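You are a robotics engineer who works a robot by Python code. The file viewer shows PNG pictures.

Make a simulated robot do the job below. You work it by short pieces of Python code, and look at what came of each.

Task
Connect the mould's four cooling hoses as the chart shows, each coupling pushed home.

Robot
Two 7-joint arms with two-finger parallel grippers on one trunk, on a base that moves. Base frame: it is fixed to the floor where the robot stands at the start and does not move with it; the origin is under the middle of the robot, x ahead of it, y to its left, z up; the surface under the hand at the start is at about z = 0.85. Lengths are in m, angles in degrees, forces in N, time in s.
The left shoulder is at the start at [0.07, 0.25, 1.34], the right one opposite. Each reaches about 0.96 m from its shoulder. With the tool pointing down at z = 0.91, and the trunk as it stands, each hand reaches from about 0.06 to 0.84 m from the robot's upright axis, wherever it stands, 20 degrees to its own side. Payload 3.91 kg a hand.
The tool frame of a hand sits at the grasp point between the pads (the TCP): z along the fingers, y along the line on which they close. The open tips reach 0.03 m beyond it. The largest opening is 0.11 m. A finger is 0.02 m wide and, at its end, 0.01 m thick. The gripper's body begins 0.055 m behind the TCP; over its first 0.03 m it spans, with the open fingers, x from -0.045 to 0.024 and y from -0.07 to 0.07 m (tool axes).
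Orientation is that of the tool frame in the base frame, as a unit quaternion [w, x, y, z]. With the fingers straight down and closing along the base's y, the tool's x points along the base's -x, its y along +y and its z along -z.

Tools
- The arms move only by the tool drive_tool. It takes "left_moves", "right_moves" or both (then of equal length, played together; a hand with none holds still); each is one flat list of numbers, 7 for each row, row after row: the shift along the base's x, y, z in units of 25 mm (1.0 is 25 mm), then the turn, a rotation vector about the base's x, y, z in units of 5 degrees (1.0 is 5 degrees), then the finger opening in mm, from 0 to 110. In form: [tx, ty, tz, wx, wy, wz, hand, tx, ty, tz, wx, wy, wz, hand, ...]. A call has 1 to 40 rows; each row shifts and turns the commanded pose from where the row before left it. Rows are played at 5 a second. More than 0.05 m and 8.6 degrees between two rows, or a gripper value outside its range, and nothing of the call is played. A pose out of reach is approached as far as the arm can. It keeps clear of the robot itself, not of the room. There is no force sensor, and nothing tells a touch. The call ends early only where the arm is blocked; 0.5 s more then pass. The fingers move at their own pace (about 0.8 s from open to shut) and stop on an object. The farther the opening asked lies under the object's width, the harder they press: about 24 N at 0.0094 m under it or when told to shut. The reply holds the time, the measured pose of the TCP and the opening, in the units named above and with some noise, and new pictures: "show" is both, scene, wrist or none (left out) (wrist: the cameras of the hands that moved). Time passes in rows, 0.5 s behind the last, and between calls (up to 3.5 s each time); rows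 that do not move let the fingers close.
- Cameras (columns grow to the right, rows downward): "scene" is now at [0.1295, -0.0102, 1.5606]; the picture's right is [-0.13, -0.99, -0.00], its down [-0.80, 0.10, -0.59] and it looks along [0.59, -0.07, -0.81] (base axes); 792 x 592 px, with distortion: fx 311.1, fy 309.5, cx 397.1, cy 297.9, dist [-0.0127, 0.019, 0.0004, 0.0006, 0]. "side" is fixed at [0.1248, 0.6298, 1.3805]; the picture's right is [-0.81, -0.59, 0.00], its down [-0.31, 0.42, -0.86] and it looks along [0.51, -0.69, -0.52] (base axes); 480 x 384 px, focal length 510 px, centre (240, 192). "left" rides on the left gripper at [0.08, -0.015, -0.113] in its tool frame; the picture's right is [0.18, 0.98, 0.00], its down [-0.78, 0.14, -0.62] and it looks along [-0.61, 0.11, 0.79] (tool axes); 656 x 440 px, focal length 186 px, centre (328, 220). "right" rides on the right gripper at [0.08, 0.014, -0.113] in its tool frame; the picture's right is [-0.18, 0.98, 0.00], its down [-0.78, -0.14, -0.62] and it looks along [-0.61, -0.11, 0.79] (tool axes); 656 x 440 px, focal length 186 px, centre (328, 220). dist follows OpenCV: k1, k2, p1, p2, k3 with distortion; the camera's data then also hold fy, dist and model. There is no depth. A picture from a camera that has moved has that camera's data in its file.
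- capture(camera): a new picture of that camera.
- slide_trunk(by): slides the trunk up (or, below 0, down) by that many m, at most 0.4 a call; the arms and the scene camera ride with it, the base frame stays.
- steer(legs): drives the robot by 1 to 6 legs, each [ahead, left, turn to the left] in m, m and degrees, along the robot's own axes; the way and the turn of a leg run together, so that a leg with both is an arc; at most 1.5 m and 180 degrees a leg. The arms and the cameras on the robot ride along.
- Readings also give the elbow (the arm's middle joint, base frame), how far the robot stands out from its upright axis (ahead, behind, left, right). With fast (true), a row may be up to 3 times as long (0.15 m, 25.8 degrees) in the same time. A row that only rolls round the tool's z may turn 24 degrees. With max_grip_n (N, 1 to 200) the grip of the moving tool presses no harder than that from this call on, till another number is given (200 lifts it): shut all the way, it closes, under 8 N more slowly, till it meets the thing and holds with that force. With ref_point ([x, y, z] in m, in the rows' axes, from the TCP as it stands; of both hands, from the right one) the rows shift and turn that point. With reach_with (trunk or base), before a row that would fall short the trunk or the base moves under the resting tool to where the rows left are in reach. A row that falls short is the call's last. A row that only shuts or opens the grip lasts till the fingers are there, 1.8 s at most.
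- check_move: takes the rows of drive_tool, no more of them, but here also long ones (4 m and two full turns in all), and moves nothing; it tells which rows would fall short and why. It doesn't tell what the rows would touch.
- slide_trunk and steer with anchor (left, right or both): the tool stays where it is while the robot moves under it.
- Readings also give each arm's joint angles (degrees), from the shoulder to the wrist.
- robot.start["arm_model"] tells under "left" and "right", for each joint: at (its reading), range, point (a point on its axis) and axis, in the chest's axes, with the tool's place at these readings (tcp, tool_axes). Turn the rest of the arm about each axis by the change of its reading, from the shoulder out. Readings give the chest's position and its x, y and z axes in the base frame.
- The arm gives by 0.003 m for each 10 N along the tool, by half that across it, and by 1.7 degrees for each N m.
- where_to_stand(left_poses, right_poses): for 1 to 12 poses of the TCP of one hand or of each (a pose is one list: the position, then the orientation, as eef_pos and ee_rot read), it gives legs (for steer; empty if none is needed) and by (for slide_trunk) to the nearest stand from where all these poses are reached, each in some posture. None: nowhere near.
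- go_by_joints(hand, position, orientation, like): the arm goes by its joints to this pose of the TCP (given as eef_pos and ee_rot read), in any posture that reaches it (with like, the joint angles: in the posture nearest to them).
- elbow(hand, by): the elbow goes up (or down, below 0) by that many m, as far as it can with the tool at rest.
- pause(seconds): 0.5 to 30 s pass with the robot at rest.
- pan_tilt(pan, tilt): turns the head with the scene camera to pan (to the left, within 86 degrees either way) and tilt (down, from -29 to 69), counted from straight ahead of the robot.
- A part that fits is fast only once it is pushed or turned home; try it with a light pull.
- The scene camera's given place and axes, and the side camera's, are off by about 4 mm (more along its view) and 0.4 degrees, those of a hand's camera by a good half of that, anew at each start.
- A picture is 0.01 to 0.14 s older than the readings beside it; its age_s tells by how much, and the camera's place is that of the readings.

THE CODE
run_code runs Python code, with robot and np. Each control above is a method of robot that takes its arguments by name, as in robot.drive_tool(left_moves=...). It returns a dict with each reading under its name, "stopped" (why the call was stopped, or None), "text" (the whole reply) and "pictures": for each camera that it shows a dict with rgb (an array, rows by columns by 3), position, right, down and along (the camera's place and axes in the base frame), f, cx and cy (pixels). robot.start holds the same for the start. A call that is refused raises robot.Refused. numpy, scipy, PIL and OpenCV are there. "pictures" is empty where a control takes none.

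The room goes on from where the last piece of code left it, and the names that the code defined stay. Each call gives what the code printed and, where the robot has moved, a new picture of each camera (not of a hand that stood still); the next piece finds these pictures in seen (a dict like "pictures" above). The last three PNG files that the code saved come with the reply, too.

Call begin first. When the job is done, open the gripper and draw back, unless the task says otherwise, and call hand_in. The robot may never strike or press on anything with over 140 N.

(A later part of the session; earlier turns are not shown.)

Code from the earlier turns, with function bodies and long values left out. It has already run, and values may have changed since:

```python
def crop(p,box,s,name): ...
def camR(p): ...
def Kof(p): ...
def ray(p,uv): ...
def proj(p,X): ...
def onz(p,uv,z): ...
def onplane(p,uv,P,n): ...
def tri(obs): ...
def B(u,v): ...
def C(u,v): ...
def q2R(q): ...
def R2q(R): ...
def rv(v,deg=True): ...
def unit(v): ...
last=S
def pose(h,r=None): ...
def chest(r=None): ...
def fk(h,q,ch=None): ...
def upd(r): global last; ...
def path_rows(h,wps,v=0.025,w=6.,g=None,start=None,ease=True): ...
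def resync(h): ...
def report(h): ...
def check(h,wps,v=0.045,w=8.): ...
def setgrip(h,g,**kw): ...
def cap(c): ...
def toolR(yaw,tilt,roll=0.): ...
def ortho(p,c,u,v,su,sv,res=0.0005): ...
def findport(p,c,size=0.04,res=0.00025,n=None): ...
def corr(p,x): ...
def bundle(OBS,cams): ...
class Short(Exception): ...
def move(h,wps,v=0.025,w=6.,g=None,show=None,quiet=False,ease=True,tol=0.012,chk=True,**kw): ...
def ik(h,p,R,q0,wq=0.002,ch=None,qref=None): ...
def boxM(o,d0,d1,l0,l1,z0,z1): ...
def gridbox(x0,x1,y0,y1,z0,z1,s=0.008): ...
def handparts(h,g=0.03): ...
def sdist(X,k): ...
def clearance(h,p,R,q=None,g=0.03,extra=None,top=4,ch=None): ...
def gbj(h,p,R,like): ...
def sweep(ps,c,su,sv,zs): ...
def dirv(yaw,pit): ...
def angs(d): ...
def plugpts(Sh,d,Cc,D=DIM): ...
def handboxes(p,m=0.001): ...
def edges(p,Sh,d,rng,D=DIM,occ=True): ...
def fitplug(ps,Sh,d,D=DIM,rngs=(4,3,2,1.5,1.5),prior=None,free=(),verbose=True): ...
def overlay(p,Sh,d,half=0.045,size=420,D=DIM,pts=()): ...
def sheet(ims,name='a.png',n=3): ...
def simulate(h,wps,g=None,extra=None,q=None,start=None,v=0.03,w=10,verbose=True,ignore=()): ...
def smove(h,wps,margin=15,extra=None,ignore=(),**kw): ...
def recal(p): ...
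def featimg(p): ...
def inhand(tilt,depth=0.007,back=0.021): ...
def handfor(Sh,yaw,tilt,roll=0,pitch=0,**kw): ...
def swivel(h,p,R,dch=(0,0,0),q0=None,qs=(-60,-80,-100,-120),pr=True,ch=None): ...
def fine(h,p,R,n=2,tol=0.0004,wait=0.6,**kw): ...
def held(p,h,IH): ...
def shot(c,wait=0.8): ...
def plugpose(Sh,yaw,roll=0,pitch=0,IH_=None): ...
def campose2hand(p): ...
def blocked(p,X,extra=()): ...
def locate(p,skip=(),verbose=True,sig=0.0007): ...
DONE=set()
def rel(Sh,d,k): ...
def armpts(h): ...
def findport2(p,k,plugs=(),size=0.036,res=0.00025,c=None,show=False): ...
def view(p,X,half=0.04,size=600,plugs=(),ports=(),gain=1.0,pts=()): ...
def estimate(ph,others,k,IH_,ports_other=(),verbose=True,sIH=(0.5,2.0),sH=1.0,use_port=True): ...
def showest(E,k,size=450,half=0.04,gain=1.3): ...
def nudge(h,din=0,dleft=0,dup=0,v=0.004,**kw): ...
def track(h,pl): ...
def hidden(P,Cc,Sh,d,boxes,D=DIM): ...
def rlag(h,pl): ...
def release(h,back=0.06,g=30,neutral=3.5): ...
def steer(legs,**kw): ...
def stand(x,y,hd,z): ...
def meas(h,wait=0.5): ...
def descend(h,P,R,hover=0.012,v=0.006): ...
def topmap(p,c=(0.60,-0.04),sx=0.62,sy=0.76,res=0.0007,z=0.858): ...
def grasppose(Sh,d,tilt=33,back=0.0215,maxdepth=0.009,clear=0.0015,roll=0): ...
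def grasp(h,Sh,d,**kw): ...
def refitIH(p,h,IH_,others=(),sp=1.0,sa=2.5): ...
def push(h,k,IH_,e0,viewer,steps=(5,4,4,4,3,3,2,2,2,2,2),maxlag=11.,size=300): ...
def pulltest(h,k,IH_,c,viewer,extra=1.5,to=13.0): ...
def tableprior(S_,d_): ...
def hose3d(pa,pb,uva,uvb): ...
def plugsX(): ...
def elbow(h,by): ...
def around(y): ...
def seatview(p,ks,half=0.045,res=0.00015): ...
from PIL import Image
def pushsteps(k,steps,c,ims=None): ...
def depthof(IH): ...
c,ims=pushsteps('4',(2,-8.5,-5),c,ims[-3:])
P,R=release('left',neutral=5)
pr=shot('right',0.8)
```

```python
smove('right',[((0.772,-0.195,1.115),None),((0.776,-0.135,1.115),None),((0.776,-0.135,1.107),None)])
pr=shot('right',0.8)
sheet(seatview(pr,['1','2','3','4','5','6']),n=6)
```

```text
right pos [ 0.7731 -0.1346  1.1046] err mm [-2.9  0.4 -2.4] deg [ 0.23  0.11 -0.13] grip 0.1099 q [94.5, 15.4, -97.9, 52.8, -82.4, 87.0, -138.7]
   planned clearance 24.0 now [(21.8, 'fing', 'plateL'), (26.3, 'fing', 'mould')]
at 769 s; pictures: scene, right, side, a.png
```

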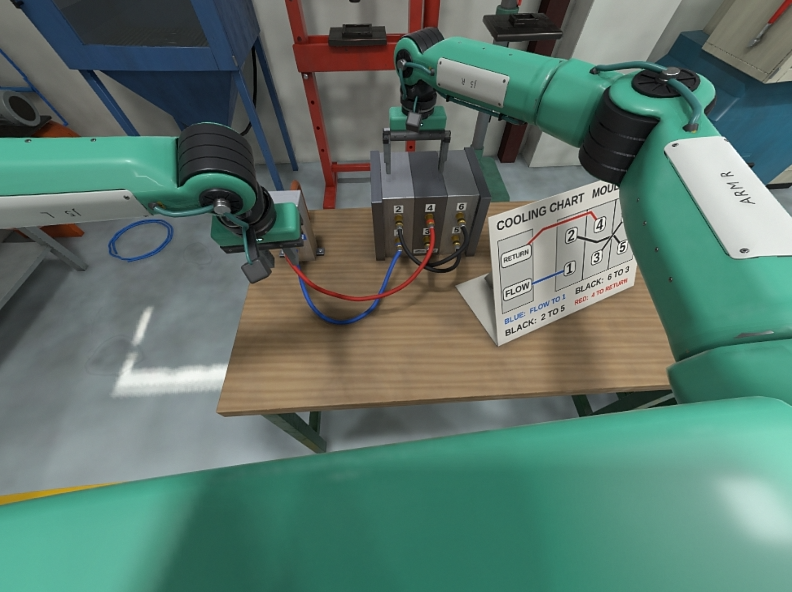

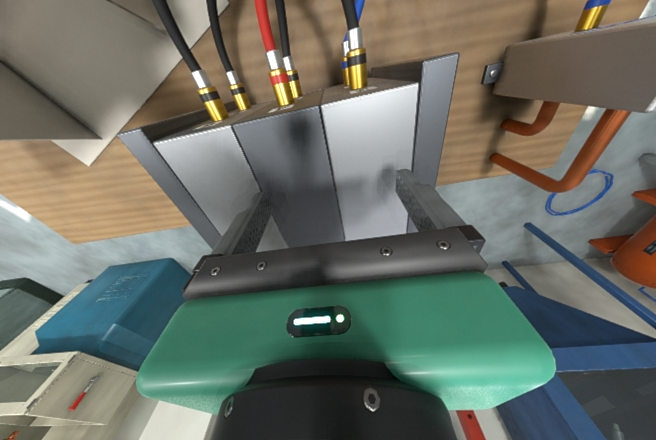

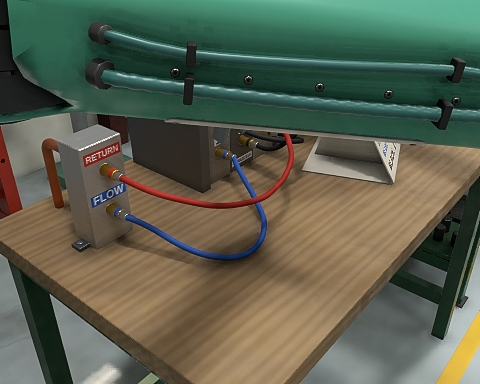

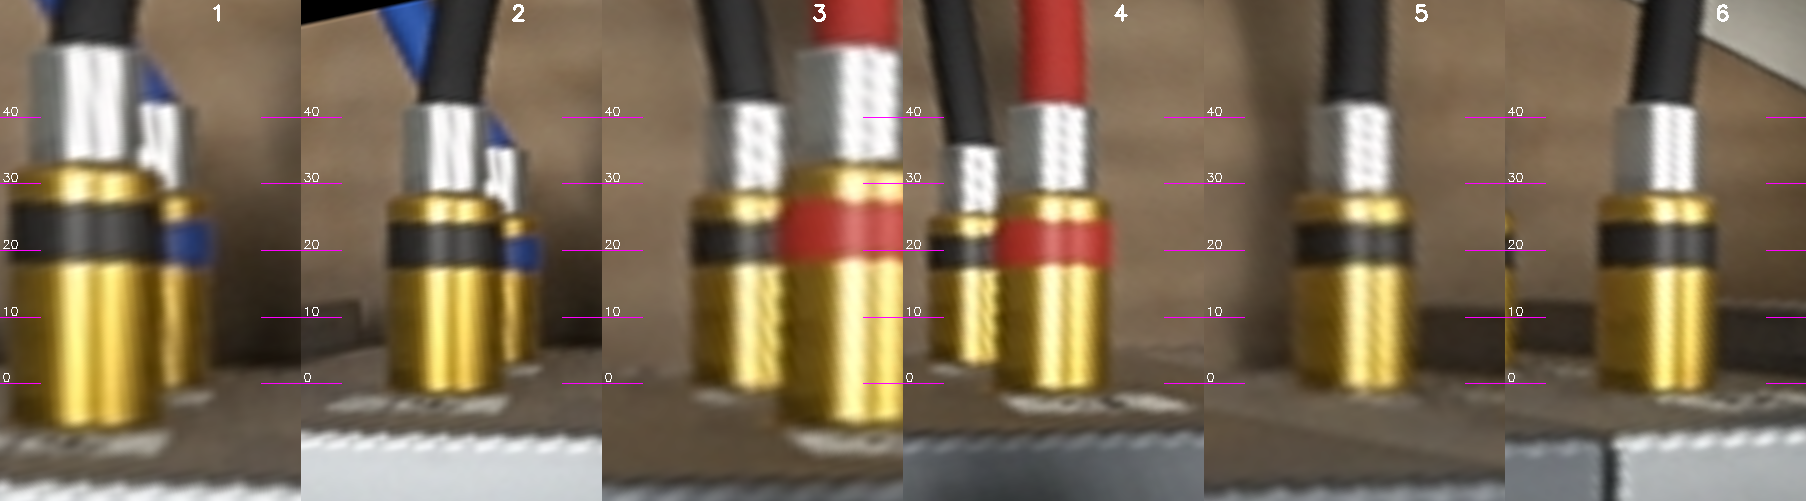

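```python
smove('right',[((0.76,-0.16,1.17),None),((0.68,-0.22,1.22),toolR(0,0)),((0.50,-0.27,1.22),None),((0.38,-0.33,1.20),None)],margin=20,extra=armpts('left'))
X=plugsX(); X.update(armpts('right'))
smove('left',[((0.62,0.15,1.135),toolR(-4,0)),((0.788,0.125,1.125),None),((0.788,0.125,1.105),None)],extra=X)
pl=shot('left',0.8)
sheet(seatview(pl,['FLOW','RET']),n=2)
smove('left',[((0.78,0.13,1.15),None),((0.60,0.22,1.17),toolR(0,0)),((0.40,0.33,1.17),None)],extra=X,g=110)
upd(robot.pause(seconds=3))
ps=shot('scene',0.5)
Image.fromarray(ps['rgb'][130:420,210:680]).resize((1645,1015),Image.BICUBIC).save('b.png')
print(last['left_gripper_width'],last['right_gripper_width'])
```

```text
right pos [ 0.3786 -0.3281  1.1989] err mm [-1.4  1.9 -1.1] deg [ 0.34 -0.23  0.  ] grip 0.1099 q [111.3, 76.1, -92.4, 135.9, -73.4, 98.5, -118.8]
   planned clearance 45.0 now [(171.4, 'fing', 'board'), (177.4, 'fing', 'support')]
left pos [0.7909 0.1224 1.1053] err mm [ 2.9 -2.6  0.3] deg [0.   0.11 0.22] grip 0.0299 q [92.6, 11.7, -95.0, 44.8, -85.2, 88.5, -151.2]
   planned clearance 35.0 now [(35.3, 'fing', 'manifold'), (70.3, 'fing', 'pipes')]
left pos [0.4008 0.3274 1.1733] err mm [ 0.8 -2.6  3.3] deg [ 0.23  0.   -0.11] grip 0.1097 q [102.7, 75.4, -89.4, 132.3, -79.2, 97.4, -122.6]
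   planned clearance 57.5 now [(281.1, 'wrist', 'plateL'), (284.4, 'wrist', 'manifold')]
0.1097 0.1099
at 787 s; pictures: scene, right, left, side, a.png, b.png
```

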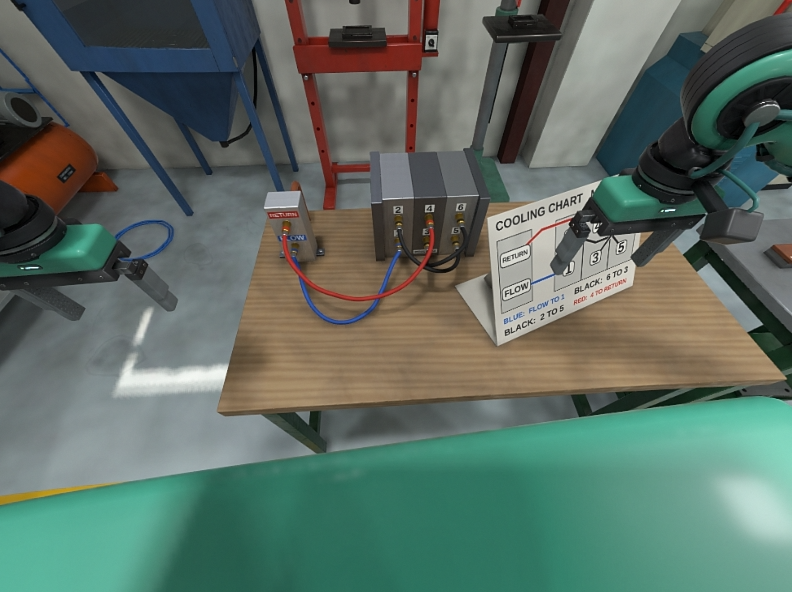

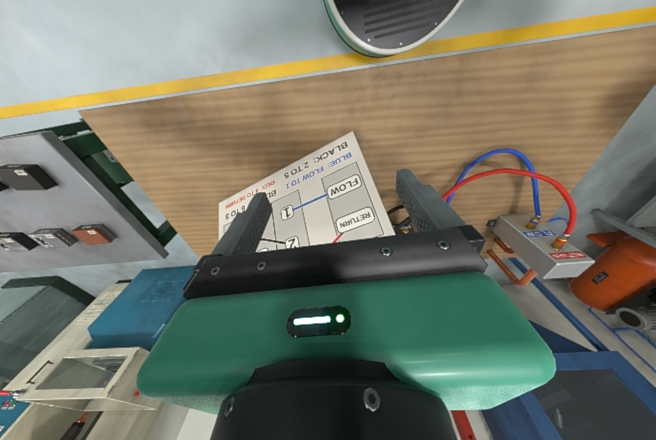

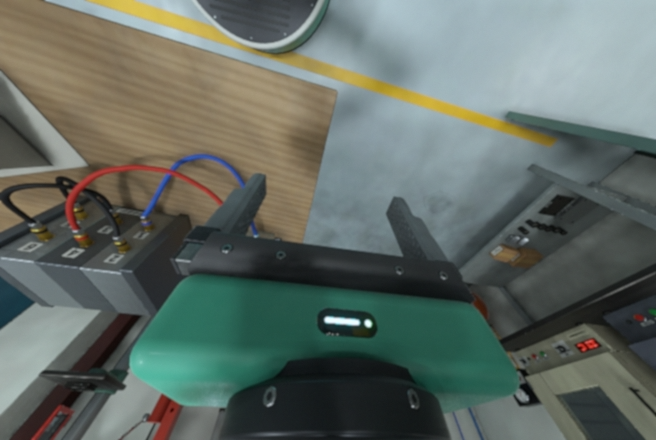

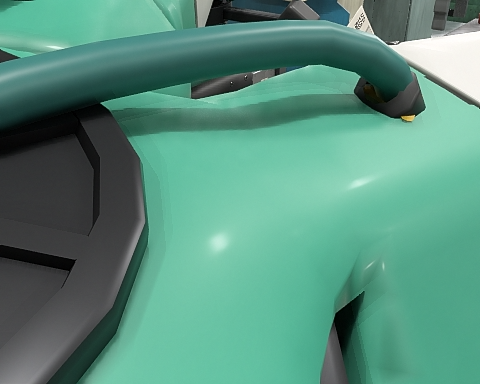

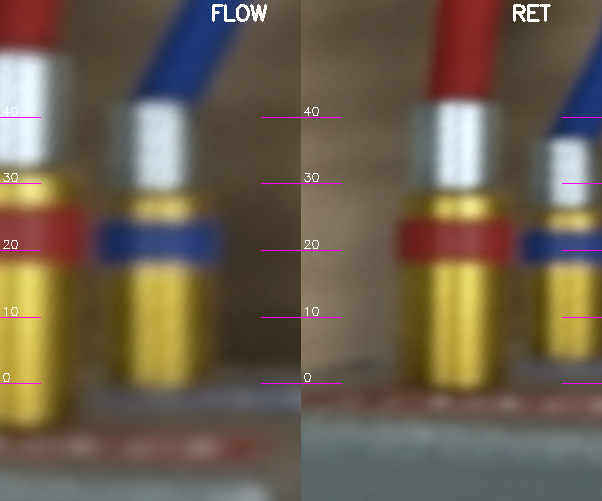

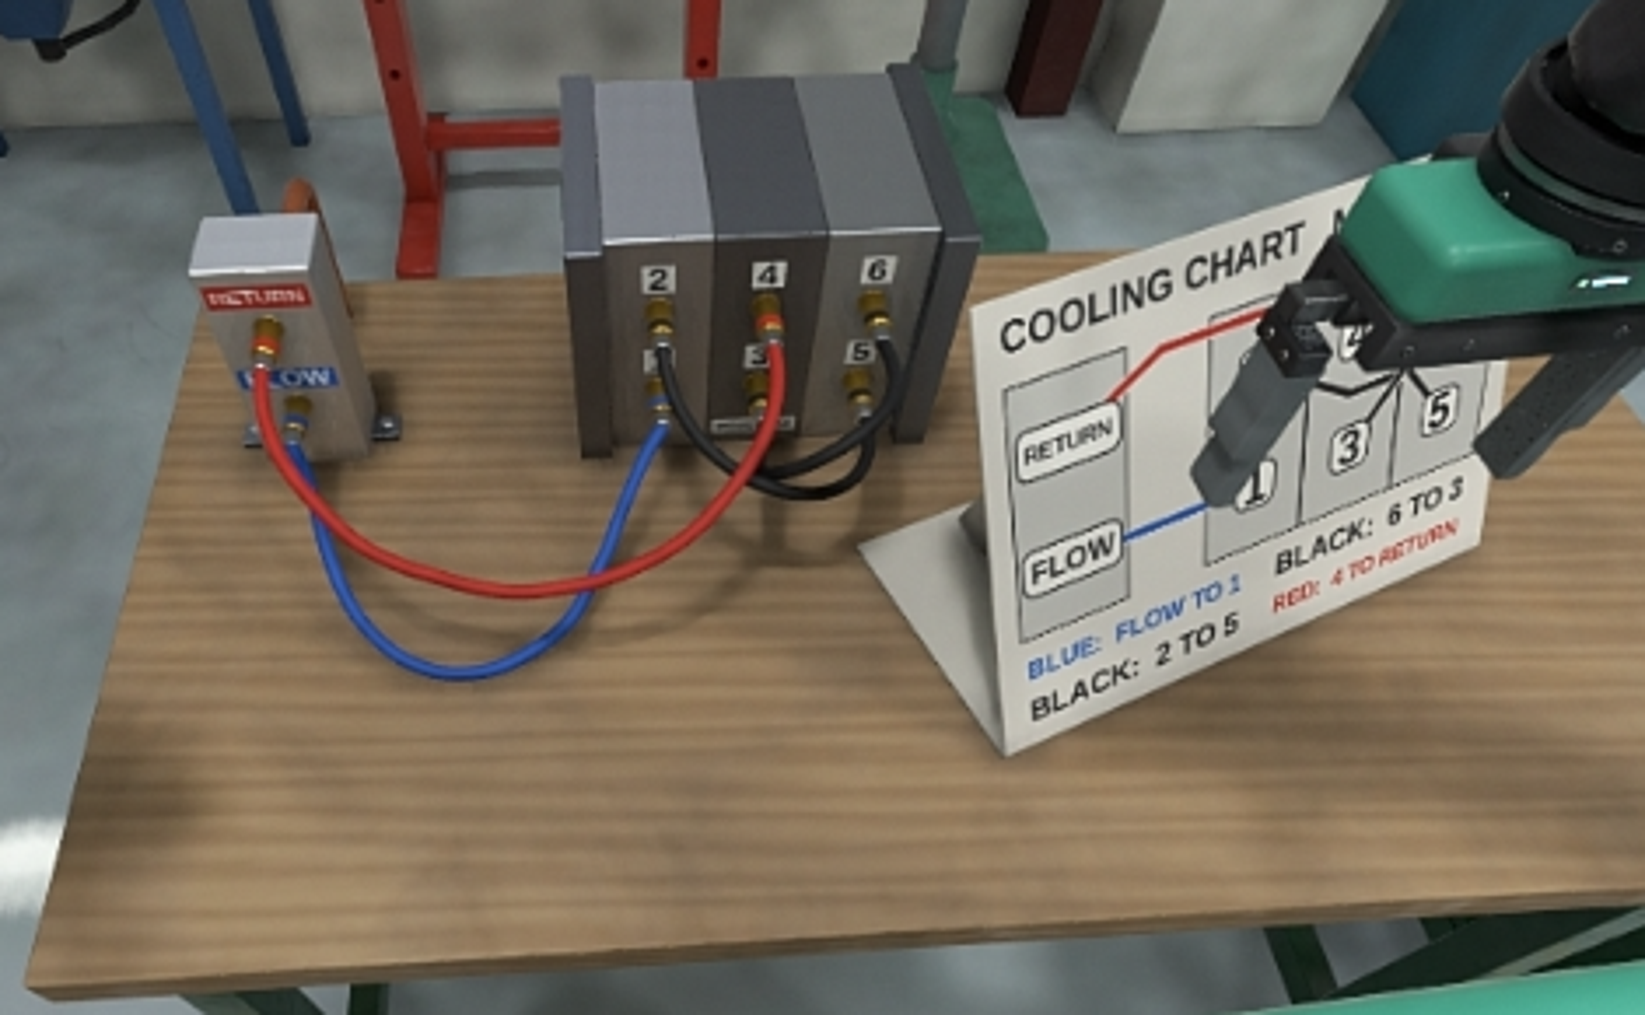

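Request:
hand_in()

```text
Handed in.
```

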